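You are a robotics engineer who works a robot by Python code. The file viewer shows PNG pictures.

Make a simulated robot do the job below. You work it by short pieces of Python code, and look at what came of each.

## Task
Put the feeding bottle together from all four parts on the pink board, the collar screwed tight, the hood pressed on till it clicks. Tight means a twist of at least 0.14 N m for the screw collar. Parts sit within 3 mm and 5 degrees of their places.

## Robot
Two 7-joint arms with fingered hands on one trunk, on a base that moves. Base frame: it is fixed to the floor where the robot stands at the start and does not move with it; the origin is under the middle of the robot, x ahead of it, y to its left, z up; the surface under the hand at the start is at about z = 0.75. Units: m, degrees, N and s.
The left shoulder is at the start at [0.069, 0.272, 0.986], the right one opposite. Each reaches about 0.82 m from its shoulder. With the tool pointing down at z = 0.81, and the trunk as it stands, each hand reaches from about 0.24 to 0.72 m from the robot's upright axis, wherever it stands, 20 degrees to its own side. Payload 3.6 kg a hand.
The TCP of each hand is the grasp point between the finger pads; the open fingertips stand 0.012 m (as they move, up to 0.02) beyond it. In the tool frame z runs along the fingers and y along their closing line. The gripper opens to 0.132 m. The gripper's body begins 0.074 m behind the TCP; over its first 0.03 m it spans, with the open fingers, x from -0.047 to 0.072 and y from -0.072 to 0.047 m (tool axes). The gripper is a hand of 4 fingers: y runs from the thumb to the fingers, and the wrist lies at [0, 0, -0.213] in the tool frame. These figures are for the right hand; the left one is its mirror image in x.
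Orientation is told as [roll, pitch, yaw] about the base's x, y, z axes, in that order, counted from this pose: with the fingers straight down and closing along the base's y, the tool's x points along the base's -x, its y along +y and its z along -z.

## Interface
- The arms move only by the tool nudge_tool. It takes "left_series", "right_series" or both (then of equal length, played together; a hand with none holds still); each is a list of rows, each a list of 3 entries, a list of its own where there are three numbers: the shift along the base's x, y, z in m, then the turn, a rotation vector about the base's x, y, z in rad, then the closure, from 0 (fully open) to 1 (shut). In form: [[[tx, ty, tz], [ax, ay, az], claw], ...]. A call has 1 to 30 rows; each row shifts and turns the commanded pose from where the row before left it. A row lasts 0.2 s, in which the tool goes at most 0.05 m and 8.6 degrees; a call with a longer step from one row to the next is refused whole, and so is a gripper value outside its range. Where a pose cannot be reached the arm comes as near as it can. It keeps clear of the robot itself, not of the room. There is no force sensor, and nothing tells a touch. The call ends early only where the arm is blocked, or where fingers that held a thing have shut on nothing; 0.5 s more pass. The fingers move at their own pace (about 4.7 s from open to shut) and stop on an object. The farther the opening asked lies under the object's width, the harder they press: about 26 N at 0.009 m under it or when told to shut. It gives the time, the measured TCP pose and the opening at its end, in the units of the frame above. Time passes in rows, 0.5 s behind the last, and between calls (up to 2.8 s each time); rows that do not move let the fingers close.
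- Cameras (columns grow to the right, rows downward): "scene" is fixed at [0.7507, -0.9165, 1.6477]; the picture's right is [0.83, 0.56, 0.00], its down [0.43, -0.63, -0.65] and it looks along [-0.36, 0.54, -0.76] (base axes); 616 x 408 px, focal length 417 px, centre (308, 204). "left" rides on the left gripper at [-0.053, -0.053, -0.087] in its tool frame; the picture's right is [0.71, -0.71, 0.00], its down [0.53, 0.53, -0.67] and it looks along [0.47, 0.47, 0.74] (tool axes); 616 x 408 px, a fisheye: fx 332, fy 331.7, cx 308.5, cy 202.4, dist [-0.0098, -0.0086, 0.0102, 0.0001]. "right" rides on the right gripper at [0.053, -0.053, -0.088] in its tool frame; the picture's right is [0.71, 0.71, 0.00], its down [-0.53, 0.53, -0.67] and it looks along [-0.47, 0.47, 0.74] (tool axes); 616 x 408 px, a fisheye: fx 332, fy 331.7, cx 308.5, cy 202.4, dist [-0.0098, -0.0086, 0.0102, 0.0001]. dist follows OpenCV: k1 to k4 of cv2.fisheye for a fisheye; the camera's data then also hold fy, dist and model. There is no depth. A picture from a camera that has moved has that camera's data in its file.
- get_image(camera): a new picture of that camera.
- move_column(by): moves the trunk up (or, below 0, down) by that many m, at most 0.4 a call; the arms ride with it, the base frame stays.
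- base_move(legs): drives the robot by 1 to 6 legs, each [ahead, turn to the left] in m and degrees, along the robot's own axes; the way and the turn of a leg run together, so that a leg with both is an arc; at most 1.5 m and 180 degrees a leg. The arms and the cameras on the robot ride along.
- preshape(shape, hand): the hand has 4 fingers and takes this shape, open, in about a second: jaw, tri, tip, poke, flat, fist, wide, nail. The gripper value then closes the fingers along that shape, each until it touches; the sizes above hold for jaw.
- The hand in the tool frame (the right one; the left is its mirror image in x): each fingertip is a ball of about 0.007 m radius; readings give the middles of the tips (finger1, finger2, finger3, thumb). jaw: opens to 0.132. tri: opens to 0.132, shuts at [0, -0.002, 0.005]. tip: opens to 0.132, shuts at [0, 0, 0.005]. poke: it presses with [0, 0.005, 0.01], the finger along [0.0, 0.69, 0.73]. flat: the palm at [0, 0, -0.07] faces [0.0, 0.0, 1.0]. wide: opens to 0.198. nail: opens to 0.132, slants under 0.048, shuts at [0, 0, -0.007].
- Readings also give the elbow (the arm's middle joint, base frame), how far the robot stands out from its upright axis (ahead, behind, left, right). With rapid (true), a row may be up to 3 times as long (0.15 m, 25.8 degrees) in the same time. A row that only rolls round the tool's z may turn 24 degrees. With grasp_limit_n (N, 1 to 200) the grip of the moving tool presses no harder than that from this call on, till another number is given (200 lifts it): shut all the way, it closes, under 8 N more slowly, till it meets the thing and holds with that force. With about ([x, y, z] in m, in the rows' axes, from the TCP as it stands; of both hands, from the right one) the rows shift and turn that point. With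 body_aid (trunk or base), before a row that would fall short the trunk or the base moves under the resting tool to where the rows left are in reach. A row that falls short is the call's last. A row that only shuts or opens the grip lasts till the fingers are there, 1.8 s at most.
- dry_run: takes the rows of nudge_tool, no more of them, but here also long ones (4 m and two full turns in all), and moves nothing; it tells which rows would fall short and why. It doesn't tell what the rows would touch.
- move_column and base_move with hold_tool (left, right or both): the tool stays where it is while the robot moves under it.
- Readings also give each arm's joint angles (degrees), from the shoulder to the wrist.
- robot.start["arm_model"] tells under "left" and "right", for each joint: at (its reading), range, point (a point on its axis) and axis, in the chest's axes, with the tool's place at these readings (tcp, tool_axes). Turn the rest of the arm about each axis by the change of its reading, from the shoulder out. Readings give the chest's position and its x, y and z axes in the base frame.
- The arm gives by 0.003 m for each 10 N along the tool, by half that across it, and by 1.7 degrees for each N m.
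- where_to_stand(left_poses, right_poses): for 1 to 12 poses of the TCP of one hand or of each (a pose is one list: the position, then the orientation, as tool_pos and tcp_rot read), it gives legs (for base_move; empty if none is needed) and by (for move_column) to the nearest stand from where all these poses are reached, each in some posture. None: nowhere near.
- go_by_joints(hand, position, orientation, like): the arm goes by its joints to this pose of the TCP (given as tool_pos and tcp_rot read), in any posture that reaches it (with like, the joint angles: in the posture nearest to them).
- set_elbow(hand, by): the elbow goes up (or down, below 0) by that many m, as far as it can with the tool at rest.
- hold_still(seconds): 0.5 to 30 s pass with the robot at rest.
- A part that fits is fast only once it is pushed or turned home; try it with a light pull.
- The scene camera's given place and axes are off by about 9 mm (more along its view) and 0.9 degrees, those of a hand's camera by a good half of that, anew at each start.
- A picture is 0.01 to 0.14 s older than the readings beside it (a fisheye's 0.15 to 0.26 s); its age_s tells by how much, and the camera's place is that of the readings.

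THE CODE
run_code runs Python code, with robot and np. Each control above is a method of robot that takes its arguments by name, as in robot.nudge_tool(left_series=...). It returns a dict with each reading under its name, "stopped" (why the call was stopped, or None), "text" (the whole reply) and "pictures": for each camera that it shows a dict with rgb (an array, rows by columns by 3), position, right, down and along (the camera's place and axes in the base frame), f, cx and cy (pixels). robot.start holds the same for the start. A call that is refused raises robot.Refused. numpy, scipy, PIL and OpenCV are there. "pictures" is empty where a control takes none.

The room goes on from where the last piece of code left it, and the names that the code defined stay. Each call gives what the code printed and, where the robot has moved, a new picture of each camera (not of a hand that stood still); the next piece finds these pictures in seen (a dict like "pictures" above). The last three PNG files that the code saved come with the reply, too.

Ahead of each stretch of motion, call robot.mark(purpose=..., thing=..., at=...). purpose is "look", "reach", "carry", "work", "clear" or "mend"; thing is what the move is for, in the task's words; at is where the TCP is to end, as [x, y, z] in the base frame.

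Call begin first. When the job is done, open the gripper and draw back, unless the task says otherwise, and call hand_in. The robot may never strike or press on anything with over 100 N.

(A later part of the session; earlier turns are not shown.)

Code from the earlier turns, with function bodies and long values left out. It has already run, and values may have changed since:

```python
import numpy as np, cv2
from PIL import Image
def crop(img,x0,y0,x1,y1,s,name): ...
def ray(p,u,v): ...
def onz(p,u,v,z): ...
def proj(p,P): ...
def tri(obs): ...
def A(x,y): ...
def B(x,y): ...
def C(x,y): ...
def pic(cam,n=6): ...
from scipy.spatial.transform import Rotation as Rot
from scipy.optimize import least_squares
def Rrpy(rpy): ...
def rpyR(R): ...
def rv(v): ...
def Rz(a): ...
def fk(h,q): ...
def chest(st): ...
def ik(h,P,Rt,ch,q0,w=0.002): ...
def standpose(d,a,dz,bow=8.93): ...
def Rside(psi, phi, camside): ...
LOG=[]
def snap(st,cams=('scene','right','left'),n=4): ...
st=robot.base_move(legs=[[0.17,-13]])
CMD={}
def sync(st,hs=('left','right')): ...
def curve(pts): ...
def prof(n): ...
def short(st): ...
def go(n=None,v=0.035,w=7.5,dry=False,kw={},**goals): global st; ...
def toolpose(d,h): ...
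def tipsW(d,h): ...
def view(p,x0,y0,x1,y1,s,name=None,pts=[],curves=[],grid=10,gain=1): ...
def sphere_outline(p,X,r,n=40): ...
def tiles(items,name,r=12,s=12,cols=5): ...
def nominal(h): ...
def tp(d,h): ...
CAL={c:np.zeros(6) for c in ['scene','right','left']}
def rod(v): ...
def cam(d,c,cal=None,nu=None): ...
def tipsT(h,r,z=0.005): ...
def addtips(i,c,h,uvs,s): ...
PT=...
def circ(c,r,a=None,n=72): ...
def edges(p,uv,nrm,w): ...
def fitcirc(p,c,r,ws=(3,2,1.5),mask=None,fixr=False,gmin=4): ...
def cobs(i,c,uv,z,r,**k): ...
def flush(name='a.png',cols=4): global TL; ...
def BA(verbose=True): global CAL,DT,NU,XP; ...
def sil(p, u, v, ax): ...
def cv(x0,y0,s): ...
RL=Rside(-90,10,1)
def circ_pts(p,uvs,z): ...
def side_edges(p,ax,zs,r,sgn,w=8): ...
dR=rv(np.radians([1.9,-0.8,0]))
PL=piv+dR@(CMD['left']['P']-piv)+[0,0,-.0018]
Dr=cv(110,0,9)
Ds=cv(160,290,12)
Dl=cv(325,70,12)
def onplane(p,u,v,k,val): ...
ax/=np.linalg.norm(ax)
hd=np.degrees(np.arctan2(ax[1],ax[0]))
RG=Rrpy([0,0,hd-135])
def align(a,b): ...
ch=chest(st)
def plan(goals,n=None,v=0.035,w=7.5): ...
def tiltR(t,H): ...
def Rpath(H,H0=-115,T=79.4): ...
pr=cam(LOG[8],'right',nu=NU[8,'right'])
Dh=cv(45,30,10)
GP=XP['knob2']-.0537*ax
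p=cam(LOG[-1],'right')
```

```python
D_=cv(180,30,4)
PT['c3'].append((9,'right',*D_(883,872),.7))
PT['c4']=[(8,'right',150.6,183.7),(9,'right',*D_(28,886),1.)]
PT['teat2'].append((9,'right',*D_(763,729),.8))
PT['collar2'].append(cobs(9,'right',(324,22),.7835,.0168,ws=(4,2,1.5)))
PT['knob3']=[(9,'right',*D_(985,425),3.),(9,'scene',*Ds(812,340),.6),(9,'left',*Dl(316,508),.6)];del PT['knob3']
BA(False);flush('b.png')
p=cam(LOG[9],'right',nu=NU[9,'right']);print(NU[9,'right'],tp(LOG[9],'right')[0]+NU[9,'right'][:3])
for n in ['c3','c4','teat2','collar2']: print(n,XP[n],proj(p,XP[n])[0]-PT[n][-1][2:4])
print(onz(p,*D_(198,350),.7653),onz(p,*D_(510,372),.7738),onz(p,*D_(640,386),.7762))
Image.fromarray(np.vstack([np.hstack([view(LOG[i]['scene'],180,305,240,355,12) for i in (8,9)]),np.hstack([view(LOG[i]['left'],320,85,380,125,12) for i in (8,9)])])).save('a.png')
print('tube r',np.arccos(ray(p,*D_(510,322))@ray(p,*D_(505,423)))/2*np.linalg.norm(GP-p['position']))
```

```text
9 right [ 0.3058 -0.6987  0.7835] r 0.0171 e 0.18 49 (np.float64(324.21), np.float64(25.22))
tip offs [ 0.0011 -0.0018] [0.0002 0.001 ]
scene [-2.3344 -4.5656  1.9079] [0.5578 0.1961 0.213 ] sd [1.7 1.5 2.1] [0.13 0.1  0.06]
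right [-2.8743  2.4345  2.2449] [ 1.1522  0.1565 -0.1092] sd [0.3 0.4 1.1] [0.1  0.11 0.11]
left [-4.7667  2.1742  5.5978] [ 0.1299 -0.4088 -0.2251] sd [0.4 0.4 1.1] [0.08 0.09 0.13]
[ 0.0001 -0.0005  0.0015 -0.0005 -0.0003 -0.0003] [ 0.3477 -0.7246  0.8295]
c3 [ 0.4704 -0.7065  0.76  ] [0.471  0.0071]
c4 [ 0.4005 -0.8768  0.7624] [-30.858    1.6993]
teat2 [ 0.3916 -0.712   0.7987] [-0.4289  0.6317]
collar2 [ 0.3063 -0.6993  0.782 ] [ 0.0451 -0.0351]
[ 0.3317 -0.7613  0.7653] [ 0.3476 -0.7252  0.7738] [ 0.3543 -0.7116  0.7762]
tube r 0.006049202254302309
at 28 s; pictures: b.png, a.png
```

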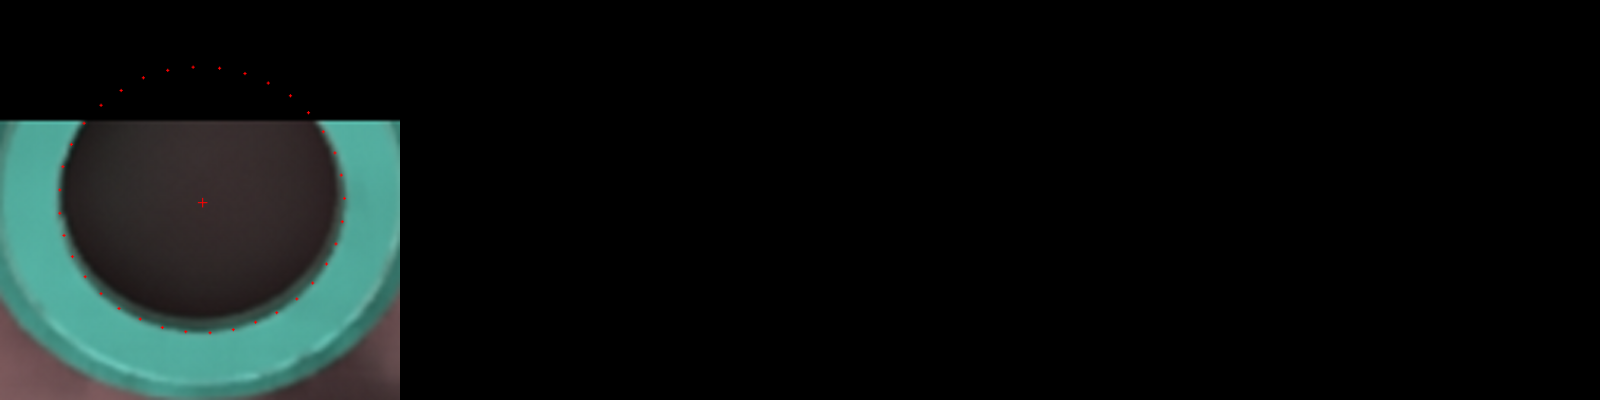

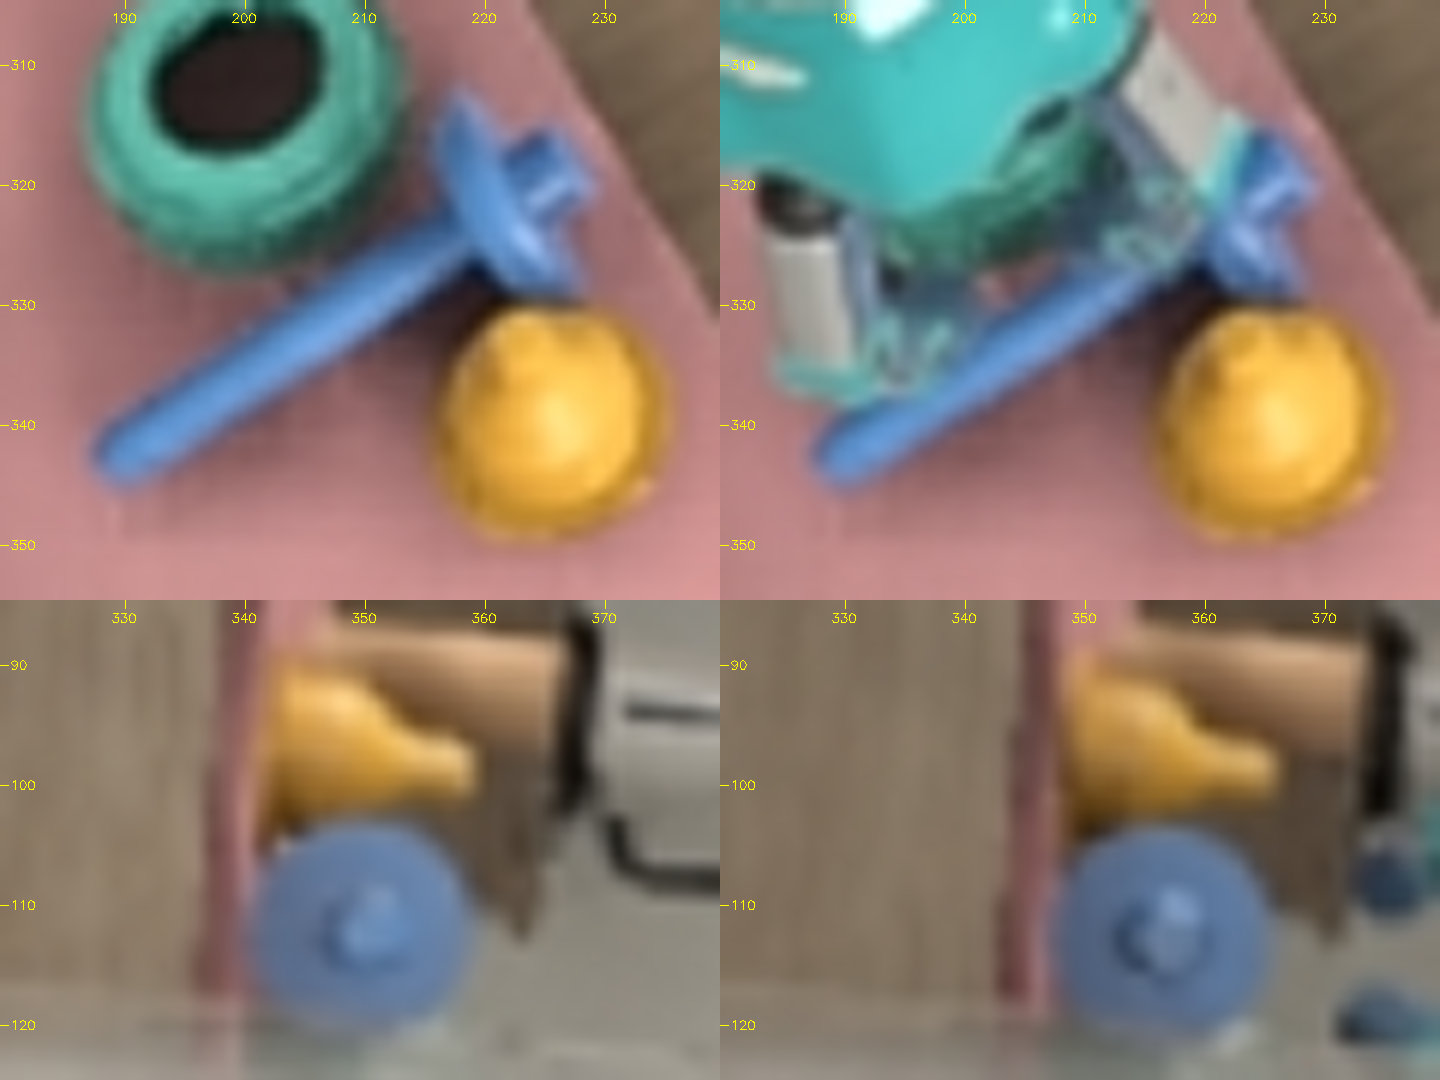

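```python
del PT['c4'];BA(False)
p=cam(LOG[9],'right',nu=NU[9,'right']);act=tp(LOG[9],'right')[0]+NU[9,'right'][:3]
G2=onz(p,*D_(510,372),.7742)-.0015*ax;print(act,G2)
tgt=np.r_[G2[:2],.7782]
go(v=0.012,right=dict(P=CMD['right']['P']+tgt-act),kw=dict(grasp_limit_n=8));snap(st);
p=cam(LOG[-1],'right')
view(p,160,60,480,300,4,'a.png',grid=20,pts=proj(p,[tp(LOG[-1],'right')[0]-[0,0,.005]]));print(tp(LOG[-1],'right')[0])
```

```text
tip offs [ 0.001  -0.0018] [0.0002 0.001 ]
scene [-2.4341 -4.6157  1.8557] [0.5596 0.1987 0.2259] sd [1.7 1.5 2.1] [0.13 0.1  0.06]
right [-2.8775  2.5234  2.4464] [ 1.1338  0.1336 -0.1227] sd [0.3 0.4 1.1] [0.1  0.11 0.11]
left [-4.7403  2.1941  5.7182] [ 0.1245 -0.4099 -0.2191] sd [0.4 0.4 1.1] [0.08 0.09 0.13]
[ 0.3481 -0.7245  0.8287] [ 0.3468 -0.7262  0.7739]
stopped None clock 29.8
left [0.6336, -0.0637, 0.8085] [-74.0, 43.2, 10.9] w 0.0765 cmd [ 0.6344 -0.0649  0.806 ] 
  q [53.1, 37.0, -63.2, 77.4, -29.9, 33.1, -50.4] elb [0.4577, 0.3608, 0.9267] 
  tips [[-0.0439, -0.0002, 0.0057], [-0.0004, 0.0432, 0.0049], [0.0423, 0.0007, 0.005], [0.0, -0.0467, 0.0052]]
right [0.3476, -0.7271, 0.7764] [-0.2, 0.1, -69.3] w 0.0263 cmd [ 0.3481 -0.7273  0.7755] 
  q [48.9, 100.2, -80.1, 77.2, 112.8, -59.2, -46.0] elb [0.1316, -0.598, 1.1303] 
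  tips [[0.0189, -0.0005, 0.0048], [-0.0001, 0.0197, 0.0055], [-0.0201, 0.0001, 0.0051], [0.0006, -0.0187, 0.005]]
[ 0.3475 -0.727   0.7767]
at 30 s; pictures: scene, right, a.png
```

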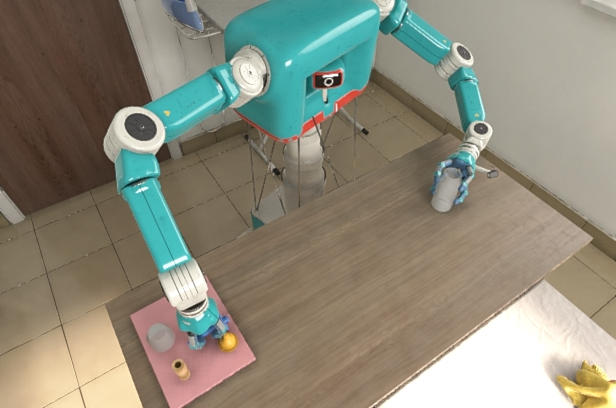

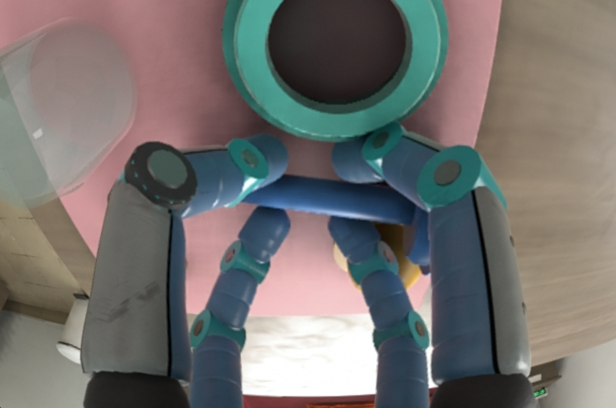

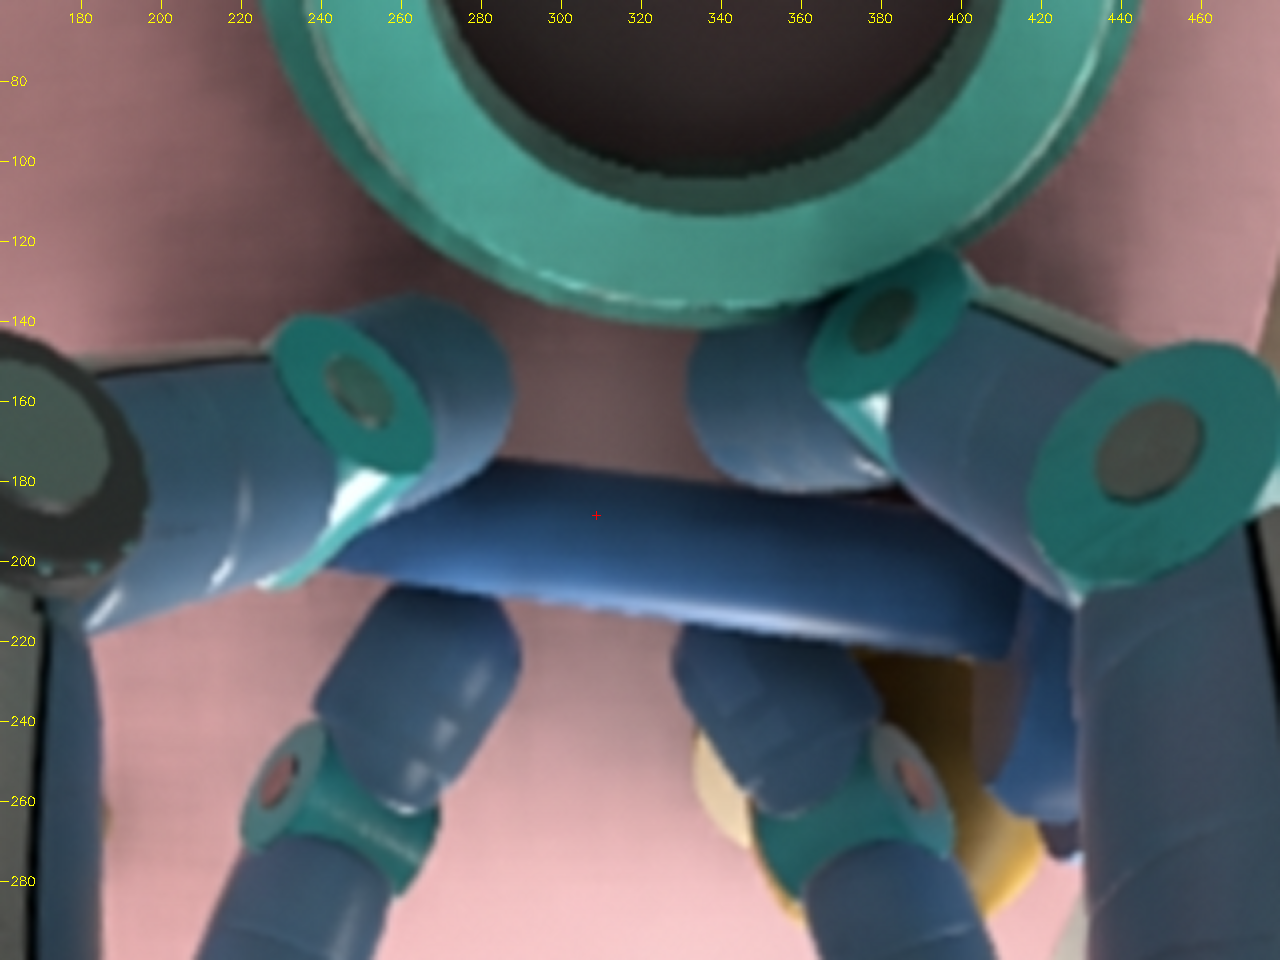

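```python
def rows_go(h,rows,**kw):
    global st
    rows=[[[float(x) for x in r[0]],[float(x) for x in r[1]],float(r[2])] for r in rows]
    st=robot.nudge_tool(**{h+'_series':rows},**kw)
    for r in rows: CMD[h]={'P':CMD[h]['P']+r[0],'R':rv(r[1])@CMD[h]['R'],'c':r[2]}
    if st['stopped']: sync(st,[h]);print(st['text'])
    short(st);return st
Z=[0,0,0]
rows_go('right',[[[0,0,.0012],Z,.806],[Z,Z,1]],grasp_limit_n=6);snap(st);
p=cam(LOG[-1],'right')
view(p,160,60,480,300,4,'a.png',grid=20,pts=proj(p,[tp(LOG[-1],'right')[0]-[0,0,.005]]));print(tp(LOG[-1],'right')[0])
```

```text
stopped None clock 31.3
left [0.6336, -0.0637, 0.8085] [-74.0, 43.2, 10.9] w 0.0765 cmd [ 0.6344 -0.0649  0.806 ] 
  q [53.1, 37.0, -63.1, 77.4, -29.9, 33.1, -50.4] elb [0.4577, 0.3608, 0.9267] 
  tips [[-0.0439, -0.0002, 0.0057], [-0.0004, 0.0432, 0.0049], [0.0423, 0.0007, 0.005], [-0.0004, -0.0484, 0.0049]]
right [0.3481, -0.7254, 0.7763] [-0.2, 0.1, -69.3] w 0.0196 cmd [ 0.3481 -0.7273  0.7767] 
  q [48.9, 100.4, -80.0, 77.4, 112.8, -59.3, -46.0] elb [0.1301, -0.5955, 1.1302] 
  tips [[0.0139, 0.0001, 0.0043], [-0.0003, 0.0145, 0.0053], [-0.0139, 0.0001, 0.0055], [-0.0001, -0.0152, 0.0036]]
[ 0.3473 -0.7264  0.777 ]
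at 31 s; pictures: scene, right, a.png
```

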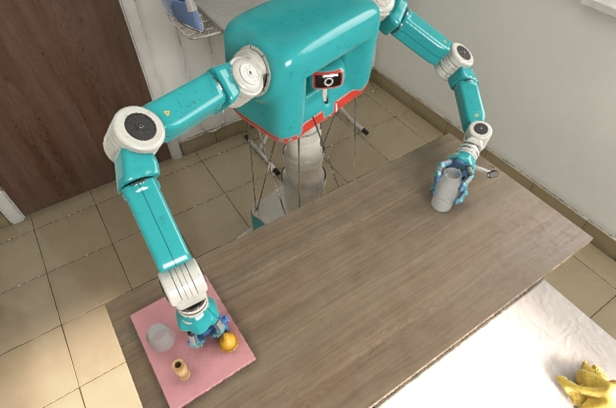

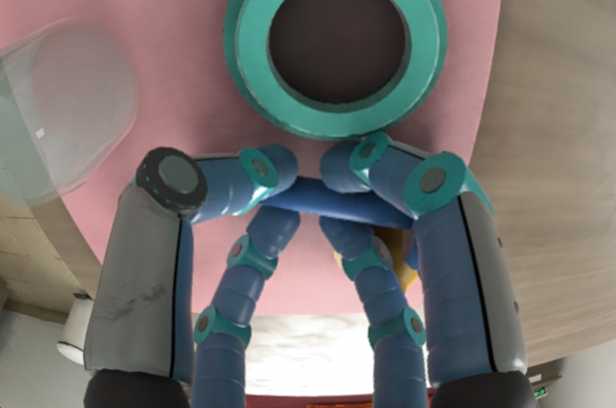

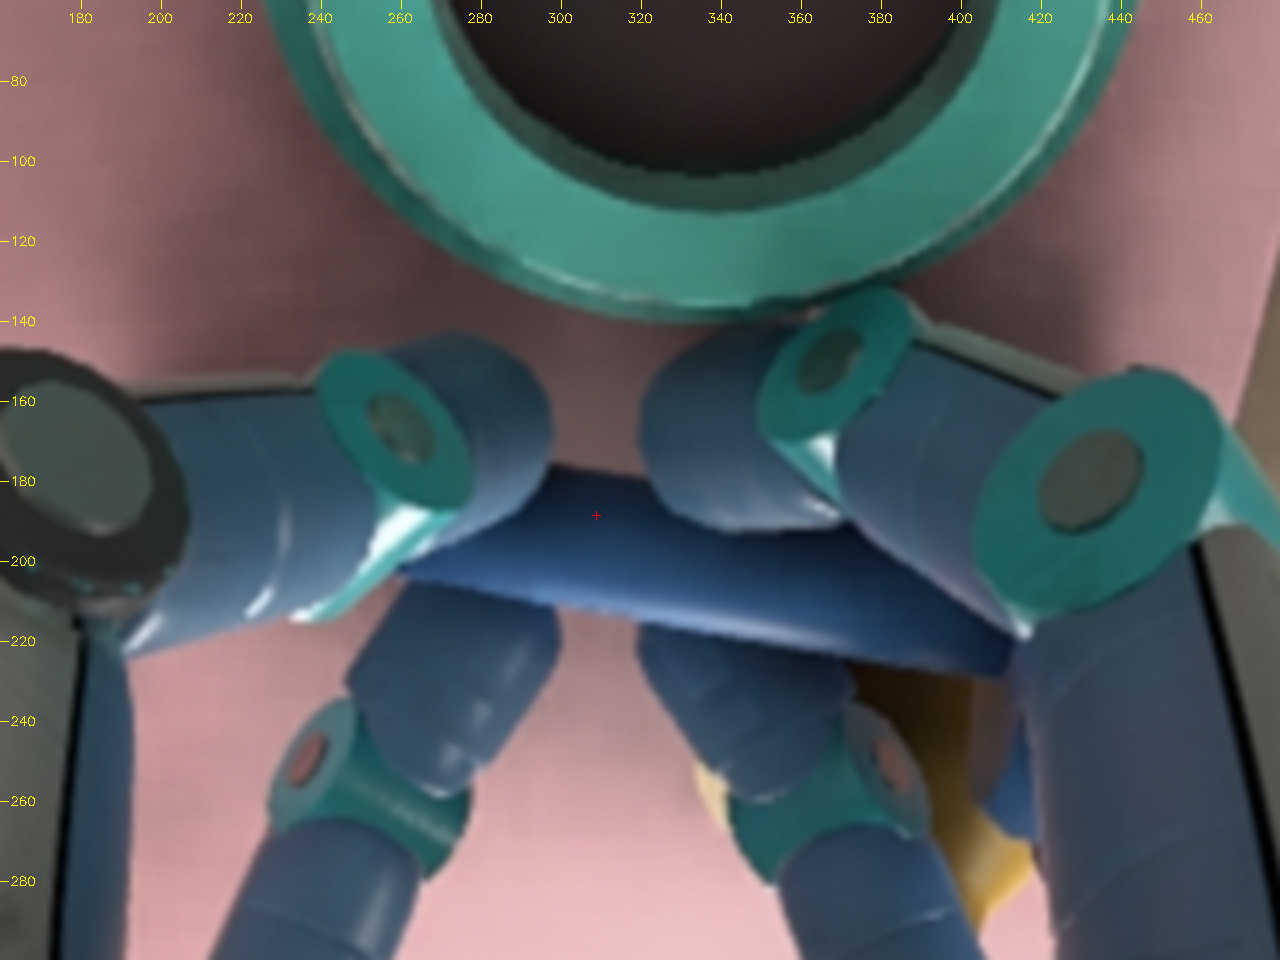

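```python
robot.mark(purpose='mend',thing='vent insert, back into its holder',at=[0.366,-0.812,0.84])
go(v=0.01,right=dict(P=CMD['right']['P']+[0,0,.085]),kw=dict(grasp_limit_n=6));snap(st);
p=cam(LOG[-1],'right')
view(p,160,60,480,300,4,'a.png',grid=20,pts=proj(p,[tp(LOG[-1],'right')[0]-[0,0,.005]]));print(tp(LOG[-1],'right')[0])
```

```text
stopped None clock 34.0
left [0.6336, -0.0637, 0.8084] [-74.1, 43.2, 10.9] w 0.0766 cmd [ 0.6344 -0.0649  0.806 ] 
  q [53.1, 37.0, -63.1, 77.4, -29.9, 33.1, -50.4] elb [0.4577, 0.3608, 0.9267] 
  tips [[-0.0439, -0.0002, 0.0057], [-0.0004, 0.0432, 0.0049], [0.0423, 0.0007, 0.005], [-0.0004, -0.0484, 0.0049]]
right [0.3479, -0.7271, 0.862] [-0.2, 0.1, -69.3] w 0.0188 cmd [ 0.3481 -0.7273  0.8617] 
  q [53.8, 107.4, -74.3, 80.4, 112.3, -70.6, -45.3] elb [0.1072, -0.5854, 1.1618] 
  tips [[0.0139, 0.0001, 0.0043], [0.0007, 0.0154, 0.0038], [-0.0139, 0.0001, 0.0055], [-0.0001, -0.0152, 0.0036]]
[ 0.3467 -0.7267  0.8619]
at 34 s; pictures: scene, right, a.png
```

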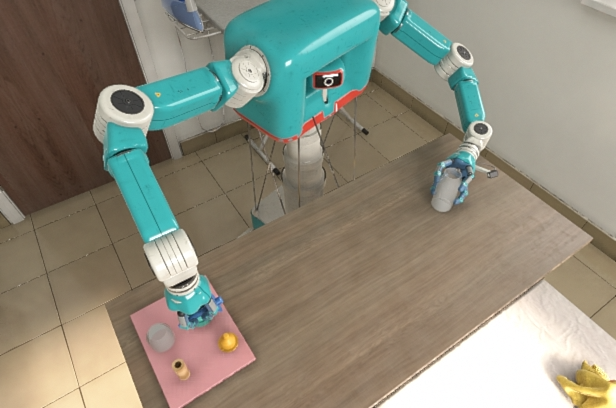

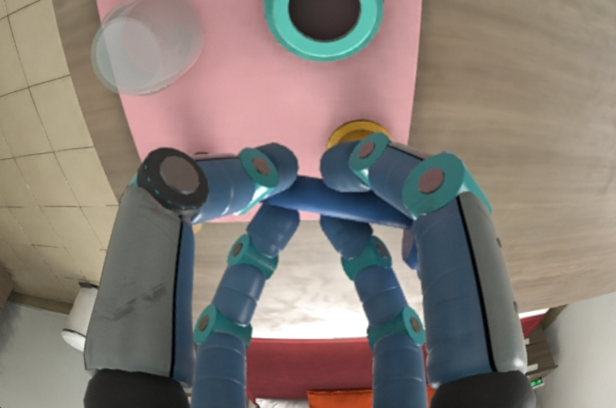

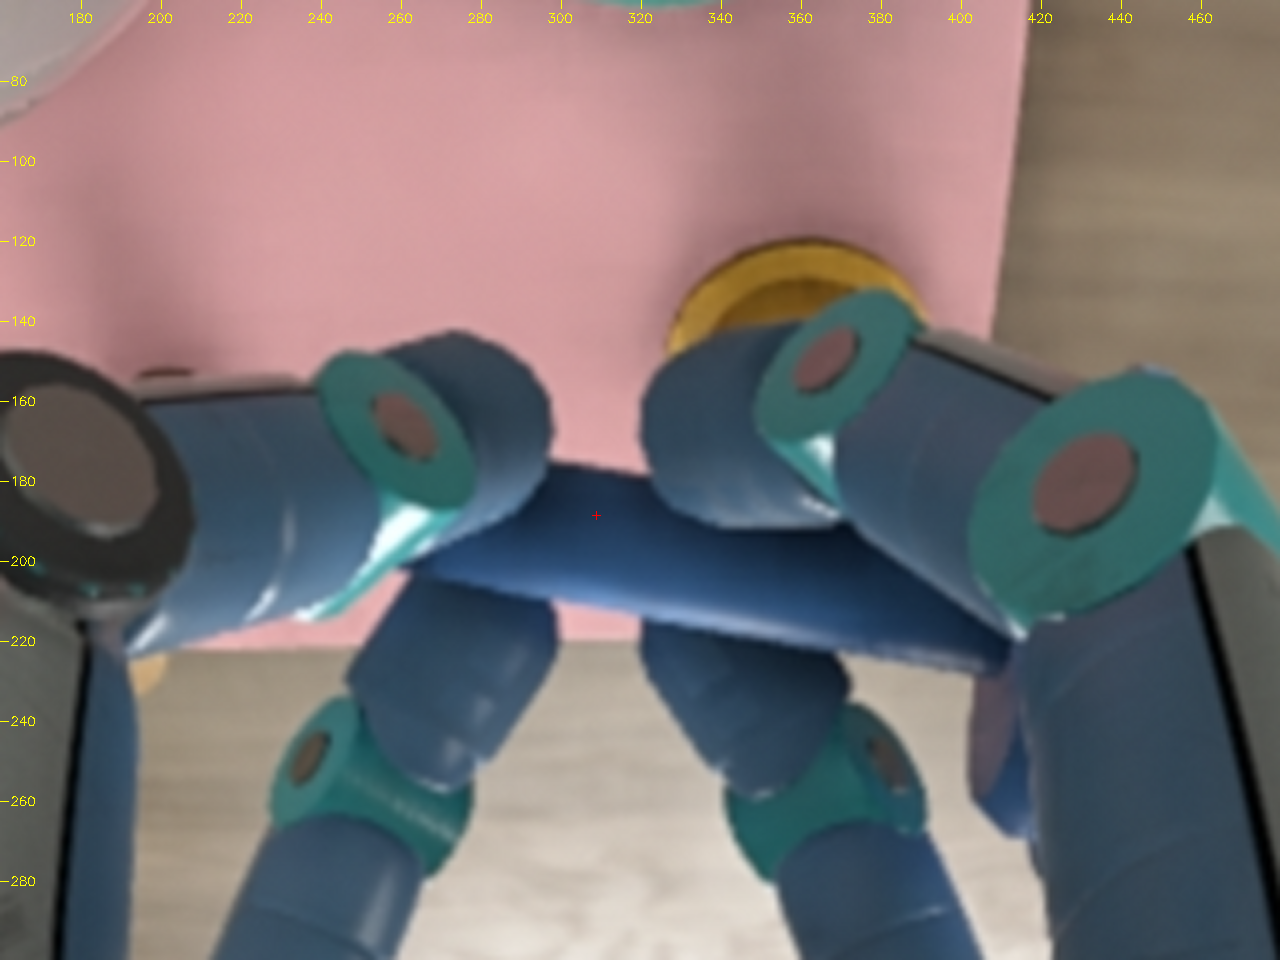

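```python
def toolcam(h='right',d=None):
    t_,M_=nominal(h);pc=dict((d or LOG[-1])[h]);M_=M_@rod(CAL[h][3:]);pc.update(position=t_+CAL[h][:3],right=M_[:,0],down=M_[:,1],along=M_[:,2]);return pc
D_=cv(160,60,4);pc=toolcam()
up=[D_(548,461),D_(645,477)];lo=[D_(*q) for q in [(412,571),(560,602),(700,626),(850,651),(1000,674)]]
e1=np.array([1,1,0])/np.sqrt(2);e2=np.array([1,-1,0])/np.sqrt(2);ez=np.array([0,0,1.])
def linedist(p,uv,X,a):
    n=np.cross(ray(p,*uv),a);return (X-p['position'])@n/np.linalg.norm(n)
def tubefit(pc,up,lo):
    def f(x):
        X=ez*x[0];a=e1*np.cos(x[1])-ez*np.sin(x[1])
        return np.r_[[abs(linedist(pc,q,X,a))-x[2] for q in up+lo]]*1000
    s=least_squares(f,[.002,.25,.0058],x_scale=[.001,.01,.001]);print(s.x[0],np.degrees(s.x[1]),s.x[2],s.fun.round(2))
    return ez*s.x[0],e1*np.cos(s.x[1])-ez*np.sin(s.x[1])
Xt,at=tubefit(pc,up,lo)
P_,R_=tp(LOG[-1],'right');W=[P_+R_@(Xt+s*at) for s in (-.044,0,.0435,.055)]
ims=[]
for c in ['scene','left']:
    p=cam(LOG[-1],c);uv=proj(p,W);u,v=uv.mean(0).round();ims.append(view(p,u-32,v-32,u+32,v+32,12,pts=uv))
Image.fromarray(np.hstack(ims)).save('a.png');print(R_@at)
```

```text
0.0019919972487917157 14.490112441622882 0.005741076562142864 [ 0.04 -0.04 -0.21  0.19  0.14  0.05 -0.17]
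[0.3988 0.8826 0.2488]
at 34 s; pictures: a.png
```

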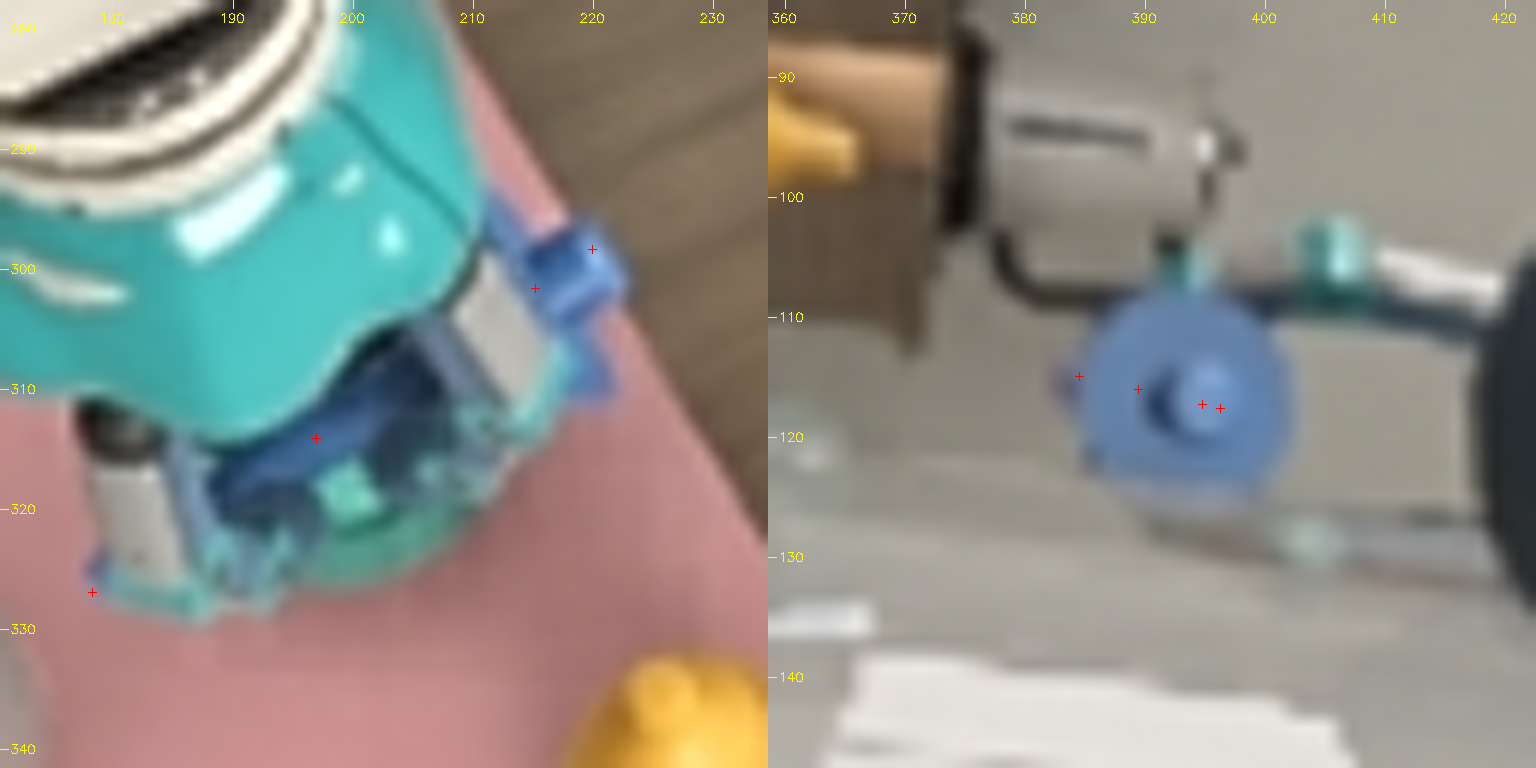

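```python
def ventfit(d,up,lo,ptobs,lineobs=[],x0=None):
    P_,R_=tp(d,'right');pc=toolcam('right',d);cs={c:cam(d,c) for c in ['scene','left']}
    def un(x):
        a=e1-ez*x[2]+e2*x[3];return ez*x[0]+e2*x[1],a/np.linalg.norm(a)
    def f(x):
        X,a=un(x);r=[(abs(linedist(pc,q,X,a))-.00575)/.0002 for q in up+lo]
        for c,s,u,v,sg in ptobs: r+=list((proj(cs[c],P_+x[5:8]+R_@(X+(x[4]-s)*a))[0]-[u,v])/sg)
        for c,u,v in lineobs: r.append(linedist(cs[c],(u,v),P_+x[5:8]+R_@X,R_@a)/.0007)
        return np.r_[r,x[5:8]/.0008,x[1]/.0007]
    s=least_squares(f,[.002,0,.22,0,.055,0,0,0],x_scale=[.001,.001,.01,.01,.001,.001,.001,.001]);print(s.x,s.fun.round(1))
    return (*un(s.x),s.x[4])
Xt,at,sk=ventfit(LOG[-1],up,lo,[('scene',0,221.2,299.3,.5),('left',0,395.2,116.3,.6),('left',.013,393.5,116.3,.5),('scene',.098,178.3,325.4,.8)],[('scene',197,313.9)])
H=-72
Rc=CMD['right']['R'];aw=Rc@at;hd2=np.degrees(np.arctan2(aw[1],aw[0]));T=90-np.degrees(np.arcsin(aw[2]));print(aw,hd2,T)
Rf=lambda s:tiltR(T*s,-115+(H+115)*s)@Rz((H-hd2)*s)@Rc
print(Rf(1)@at)
tipT=Xt+(sk-.0985)*at
PT_=XP['stand']+[0,0,.012]-Rf(1)@tipT;print(PT_)
g=dict(right=dict(P=PT_,Rf=Rf,via=[[0.355,-0.77,0.90]]))
go(dry=True,w=7,**g)
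rows,_=plan(g,w=7);rr_=rows['right_series']
for ex in [[0,0,0],Rf(1)[:,2]*.09,-Rf(1)[:,2]*.09]:
    print(robot.dry_run(right_series=rr_+[[[0,0,-.036],[float(x) for x in ex],1]])['text'].split('\n')[0])
```

```text
[ 0.002  -0.      0.2067 -0.0461  0.0558 -0.0001  0.0001 -0.0002] [ 0.  -0.1 -1.2  0.9  0.7  0.3 -0.8  0.   0.3  0.   0.2  0.5  0.  -0.1
 -0.2  0.2 -0.2  0.1 -0.2 -0. ]
[0.4398 0.875  0.2022] 63.313603681310035 78.33341939488318
[-0.  0.  1.]
[ 0.3667 -0.8141  0.8705]
30 rows every row is in reach
right fingertips at the last pose, as now bent (base frame): [[0.378, -0.816, 0.879], [0.358, -0.822, 0.881], [0.357, -0.819, 0.861], [0.376, -0.811, 0.859]]
Traceback (most recent call last):
  File "code40", line 24, in <module>
    print(robot.dry_run(right_series=rr_+[[[0,0,-.036],[float(x) for x in ex],1]])['text'].split('\n')[0])
          ~~~~~~~~~~~~~^^^^^^^^^^^^^^^^^^^^^^^^^^^^^^^^^^^^^^^^^^^^^^^^^^^^^^^^^^^
Refused: the rows must be a list of 1 to 30 entries
at 34 s; pictures: scene
```

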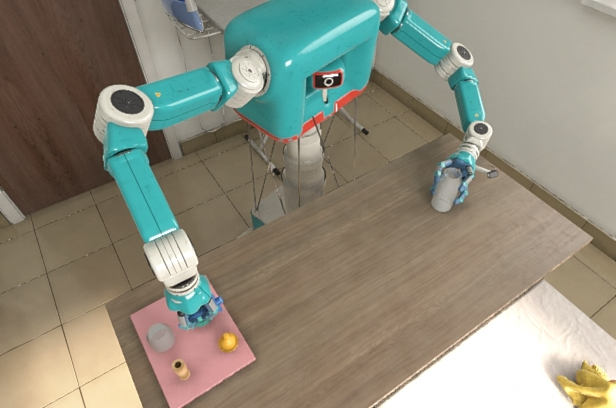

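```python
P=CMD['right']['P'].copy();Rr=CMD['right']['R'].copy()
for k,r in enumerate(rr_):
    P=P+r[0];Rr=rv(r[1])@Rr
    if k%3==2: print(P,'tip',P+Rr@tipT,'cam',P+Rr@nominal('right')[0])
r2=plan(g,w=14)[0]['right_series']
for ex in [[0,0,0],Rf(1)[:,2]*.09,-Rf(1)[:,2]*.09]:
    print(robot.dry_run(right_series=r2+[[[0,0,-.036],[float(x) for x in ex],1]])['text'].split('\n')[0])
```

```text
[ 0.3488 -0.7314  0.8652] tip [ 0.325  -0.7666  0.8577] cam [ 0.2872 -0.6859  0.9515]
[ 0.3502 -0.74    0.8715] tip [ 0.3182 -0.7687  0.8692] cam [ 0.3043 -0.6674  0.9486]
[ 0.3519 -0.7492  0.8768] tip [ 0.3138 -0.7694  0.8767] cam [ 0.3226 -0.6554  0.9372]
[ 0.3539 -0.7591  0.8808] tip [ 0.3123 -0.7704  0.8785] cam [ 0.3415 -0.6515  0.9207]
[ 0.356  -0.7694  0.883 ] tip [ 0.3139 -0.7732  0.8743] cam [ 0.3606 -0.6559  0.9033]
[ 0.3583 -0.78    0.8832] tip [ 0.3192 -0.7789  0.8651] cam [ 0.3791 -0.6666  0.8888]
[ 0.3607 -0.7903  0.8815] tip [ 0.3284 -0.7877  0.853 ] cam [ 0.3955 -0.6803  0.8801]
[ 0.3632 -0.8003  0.8781] tip [ 0.3417 -0.7988  0.8407] cam [ 0.4075 -0.6937  0.8781]
[ 0.3655 -0.8096  0.8733] tip [ 0.3583 -0.8105  0.8308] cam [ 0.4124 -0.7045  0.8818]
[ 0.3667 -0.8141  0.8705] tip [ 0.3673 -0.816   0.8275] cam [ 0.4115 -0.7087  0.8848]
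every row is in reach
every row is in reach
every row is in reach
at 34 s; pictures: scene
```

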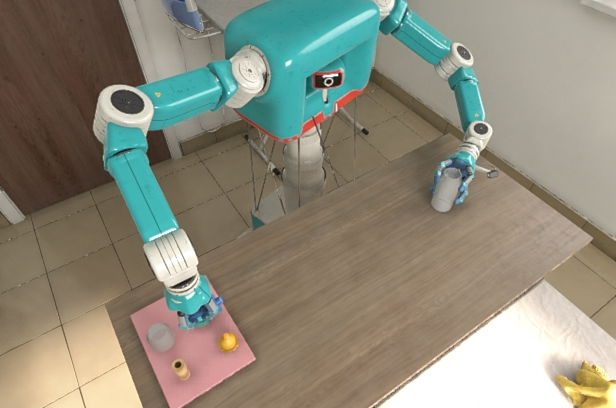

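```python
g['right']['via']=[[0.358,-0.78,0.915]]
go(w=7,kw=dict(grasp_limit_n=6),**g);snap(st);
def showvent():
    P_,R_=tp(LOG[-1],'right');W=[P_+R_@(Xt+(sk-s)*at) for s in (0,.0117,.055,.0985)]+[XP['stand']];print(np.array(W))
    ims=[]
    for c in ['scene','left']:
        p=cam(LOG[-1],c);uv=proj(p,W);u,v=uv.mean(0).round();ims.append(view(p,u-32,v-32,u+32,v+32,12,pts=uv))
    Image.fromarray(np.hstack(ims)).save('a.png')
    p=cam(LOG[-1],'right');view(p,0,40,480,300,3.2,'b.png',grid=20,pts=proj(p,W+[XP['stand']-[0,0,.03],XP['stand']-[0,0,.0555]]))
showvent()
```

```text
stopped None clock 40.8
left [0.6338, -0.0642, 0.8083] [-73.7, 43.3, 11.3] w 0.0766 cmd [ 0.6344 -0.0649  0.806 ] 
  q [53.4, 37.1, -63.5, 77.5, -30.0, 32.8, -49.9] elb [0.4603, 0.3615, 0.9263] 
  tips [[-0.0439, -0.0002, 0.0057], [-0.0004, 0.0432, 0.0049], [0.0423, 0.0007, 0.005], [-0.0004, -0.0484, 0.0049]]
right [0.367, -0.8132, 0.8713] [74.4, 41.0, -172.2] w 0.0178 cmd [ 0.3667 -0.8141  0.8705] 
  q [-2.0, 99.1, -34.7, 103.9, -1.2, -70.7, 171.8] elb [0.0835, -0.5994, 1.1036] 
  tips [[0.0139, 0.0001, 0.0043], [0.0007, 0.0154, 0.0038], [-0.0139, 0.0001, 0.0055], [-0.0002, -0.0136, 0.0046]]
[[ 0.3667 -0.8155  0.9268]
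 [ 0.3666 -0.8155  0.9151]
 [ 0.3664 -0.8155  0.8718]
 [ 0.3662 -0.8156  0.8283]
 [ 0.3673 -0.816   0.8155]]
at 41 s; pictures: scene, right, a.png, b.png
```

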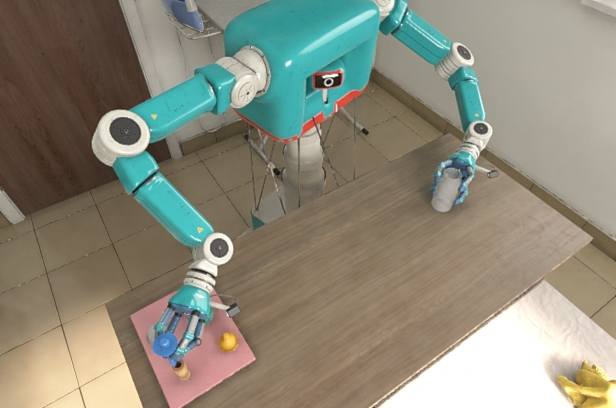

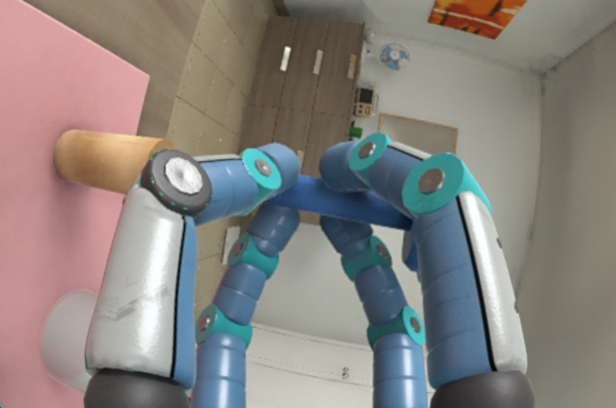

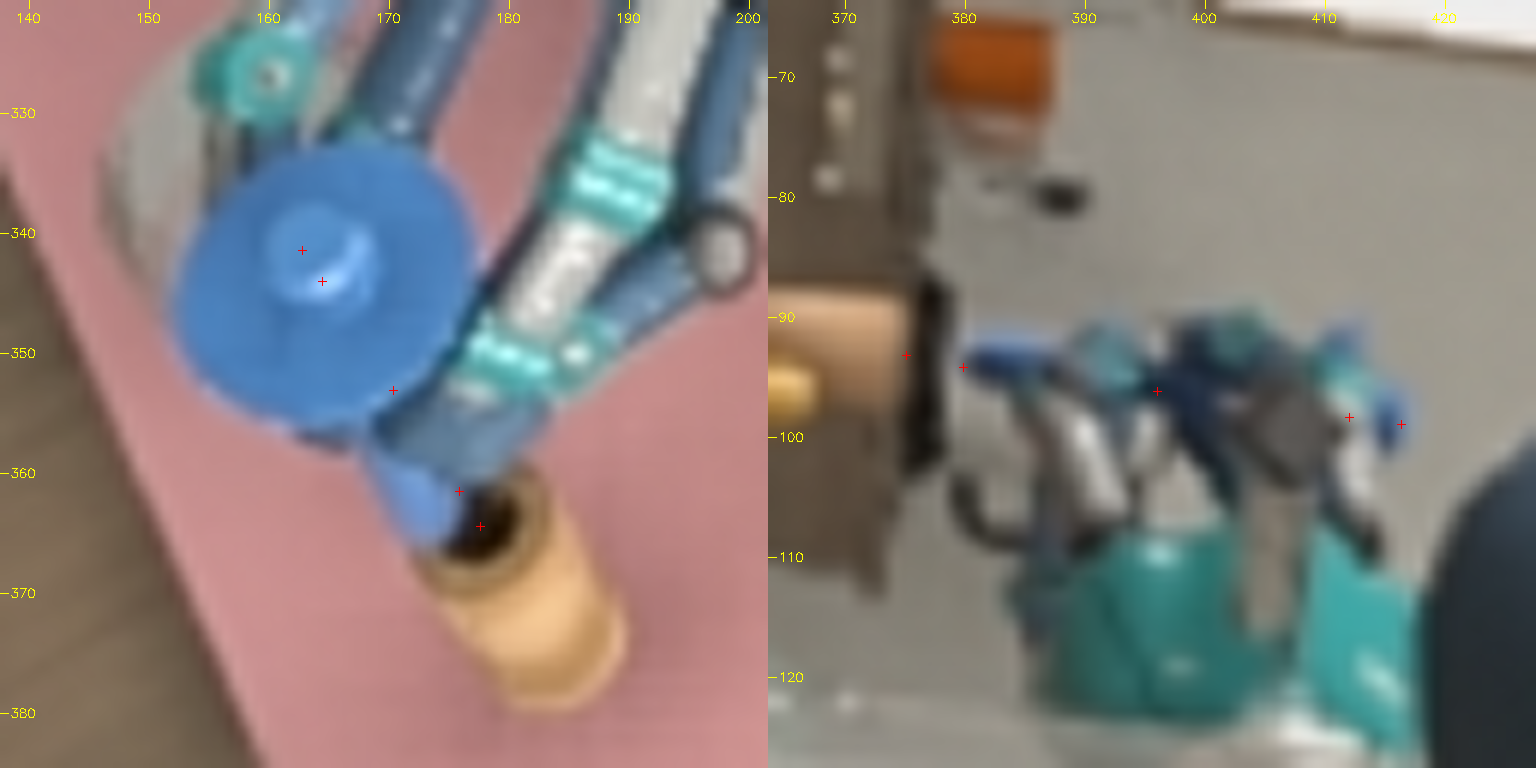

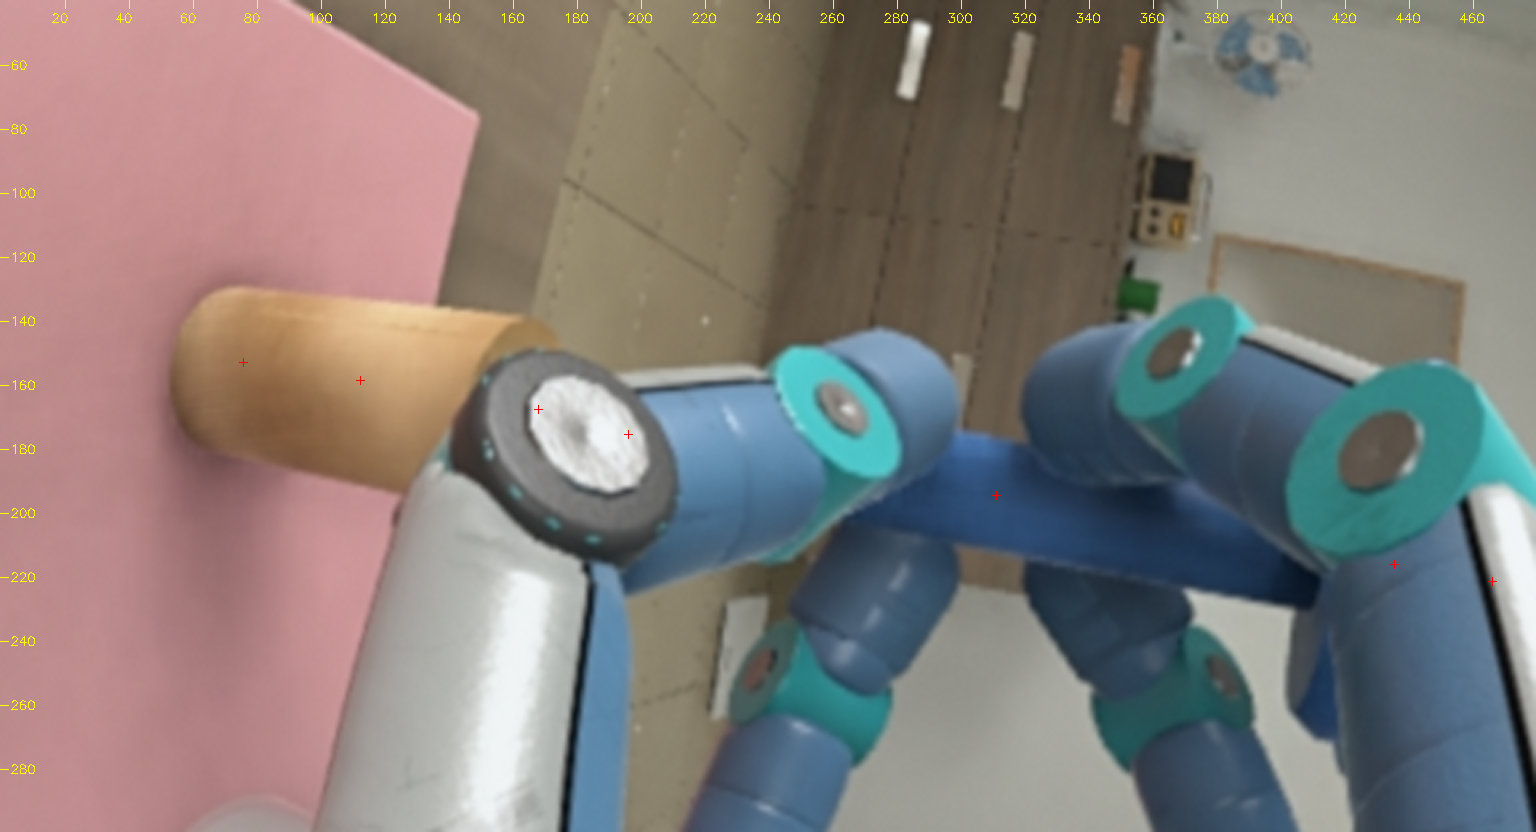

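```python
d=LOG[-1];print(len(LOG)-1)
o=cobs(len(LOG)-1,'scene',(164.6,344.6),.914,.022,ws=(1.5,1));flush('c.png')
D_=cv(0,40,3.2)
up=[D_(960,431),D_(1030,445)];lo=[D_(*q) for q in [(850,519),(960,541),(1100,569),(1200,590),(1300,608)]]
Xt,at,sk=ventfit(d,up,lo,[('scene',0.013,o[2],o[3],.3),('left',0,416.6,98.6,.6),('left',.0985,380,93.6,.4),('scene',.096,173.3,363.4,.5)])
print(np.degrees(np.arcsin(-at[2])),np.degrees(at@e2))
ps,pl,pr=cam(d,'scene'),cam(d,'left'),cam(d,'right')
print(tri([(ps,173.3,363.4),(pl,381,93.7)]),tri([(ps,o[2],o[3]),(pl,411.8,98.0)]))
print('stand via right',[sil(pr,*D_(*q),XP['stand']) for q in [(240,286),(510,316),(235,453),(395,492)]])
print('stand via left',[sil(pl,*q,XP['stand']) for q in [(372,87.7),(372,97.3)]])
showvent()
```

```text
13
13 scene [ 0.3663 -0.8146  0.914 ] r 0.0222 e 0.32 63 (np.float64(164.81), np.float64(343.73))
[ 0.0032 -0.0007  0.2772 -0.0194  0.0564  0.0001 -0.0009  0.0001] [ 0.6 -0.1  0.4  0.2  0.1  0.6 -0.4  0.4  0.1 -0.3  0.9  0.  -0.1  0.2
 -0.8  0.1 -1.1  0.1 -1. ]
15.489302176198688 -1.0690543787910916
(array([ 0.366 , -0.8211,  0.8314]), [array([-0.0723, -0.1533]), array([-0.0408, -0.111 ])]) (array([ 0.3671, -0.8149,  0.9147]), [array([0.0928, 0.2127]), array([0.0582, 0.1455])])
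stand via right [array([0.011 , 0.7573]), array([0.0107, 0.8095]), array([-0.0131,  0.763 ]), array([-0.0135,  0.796 ])]
stand via left [array([0.0138, 0.8061]), array([-0.0121,  0.8085])]
[[ 0.3666 -0.8127  0.927 ]
 [ 0.3665 -0.8136  0.9154]
 [ 0.3661 -0.8167  0.8722]
 [ 0.3657 -0.8198  0.8288]
 [ 0.3673 -0.816   0.8155]]
at 41 s; pictures: c.png, a.png, b.png
```

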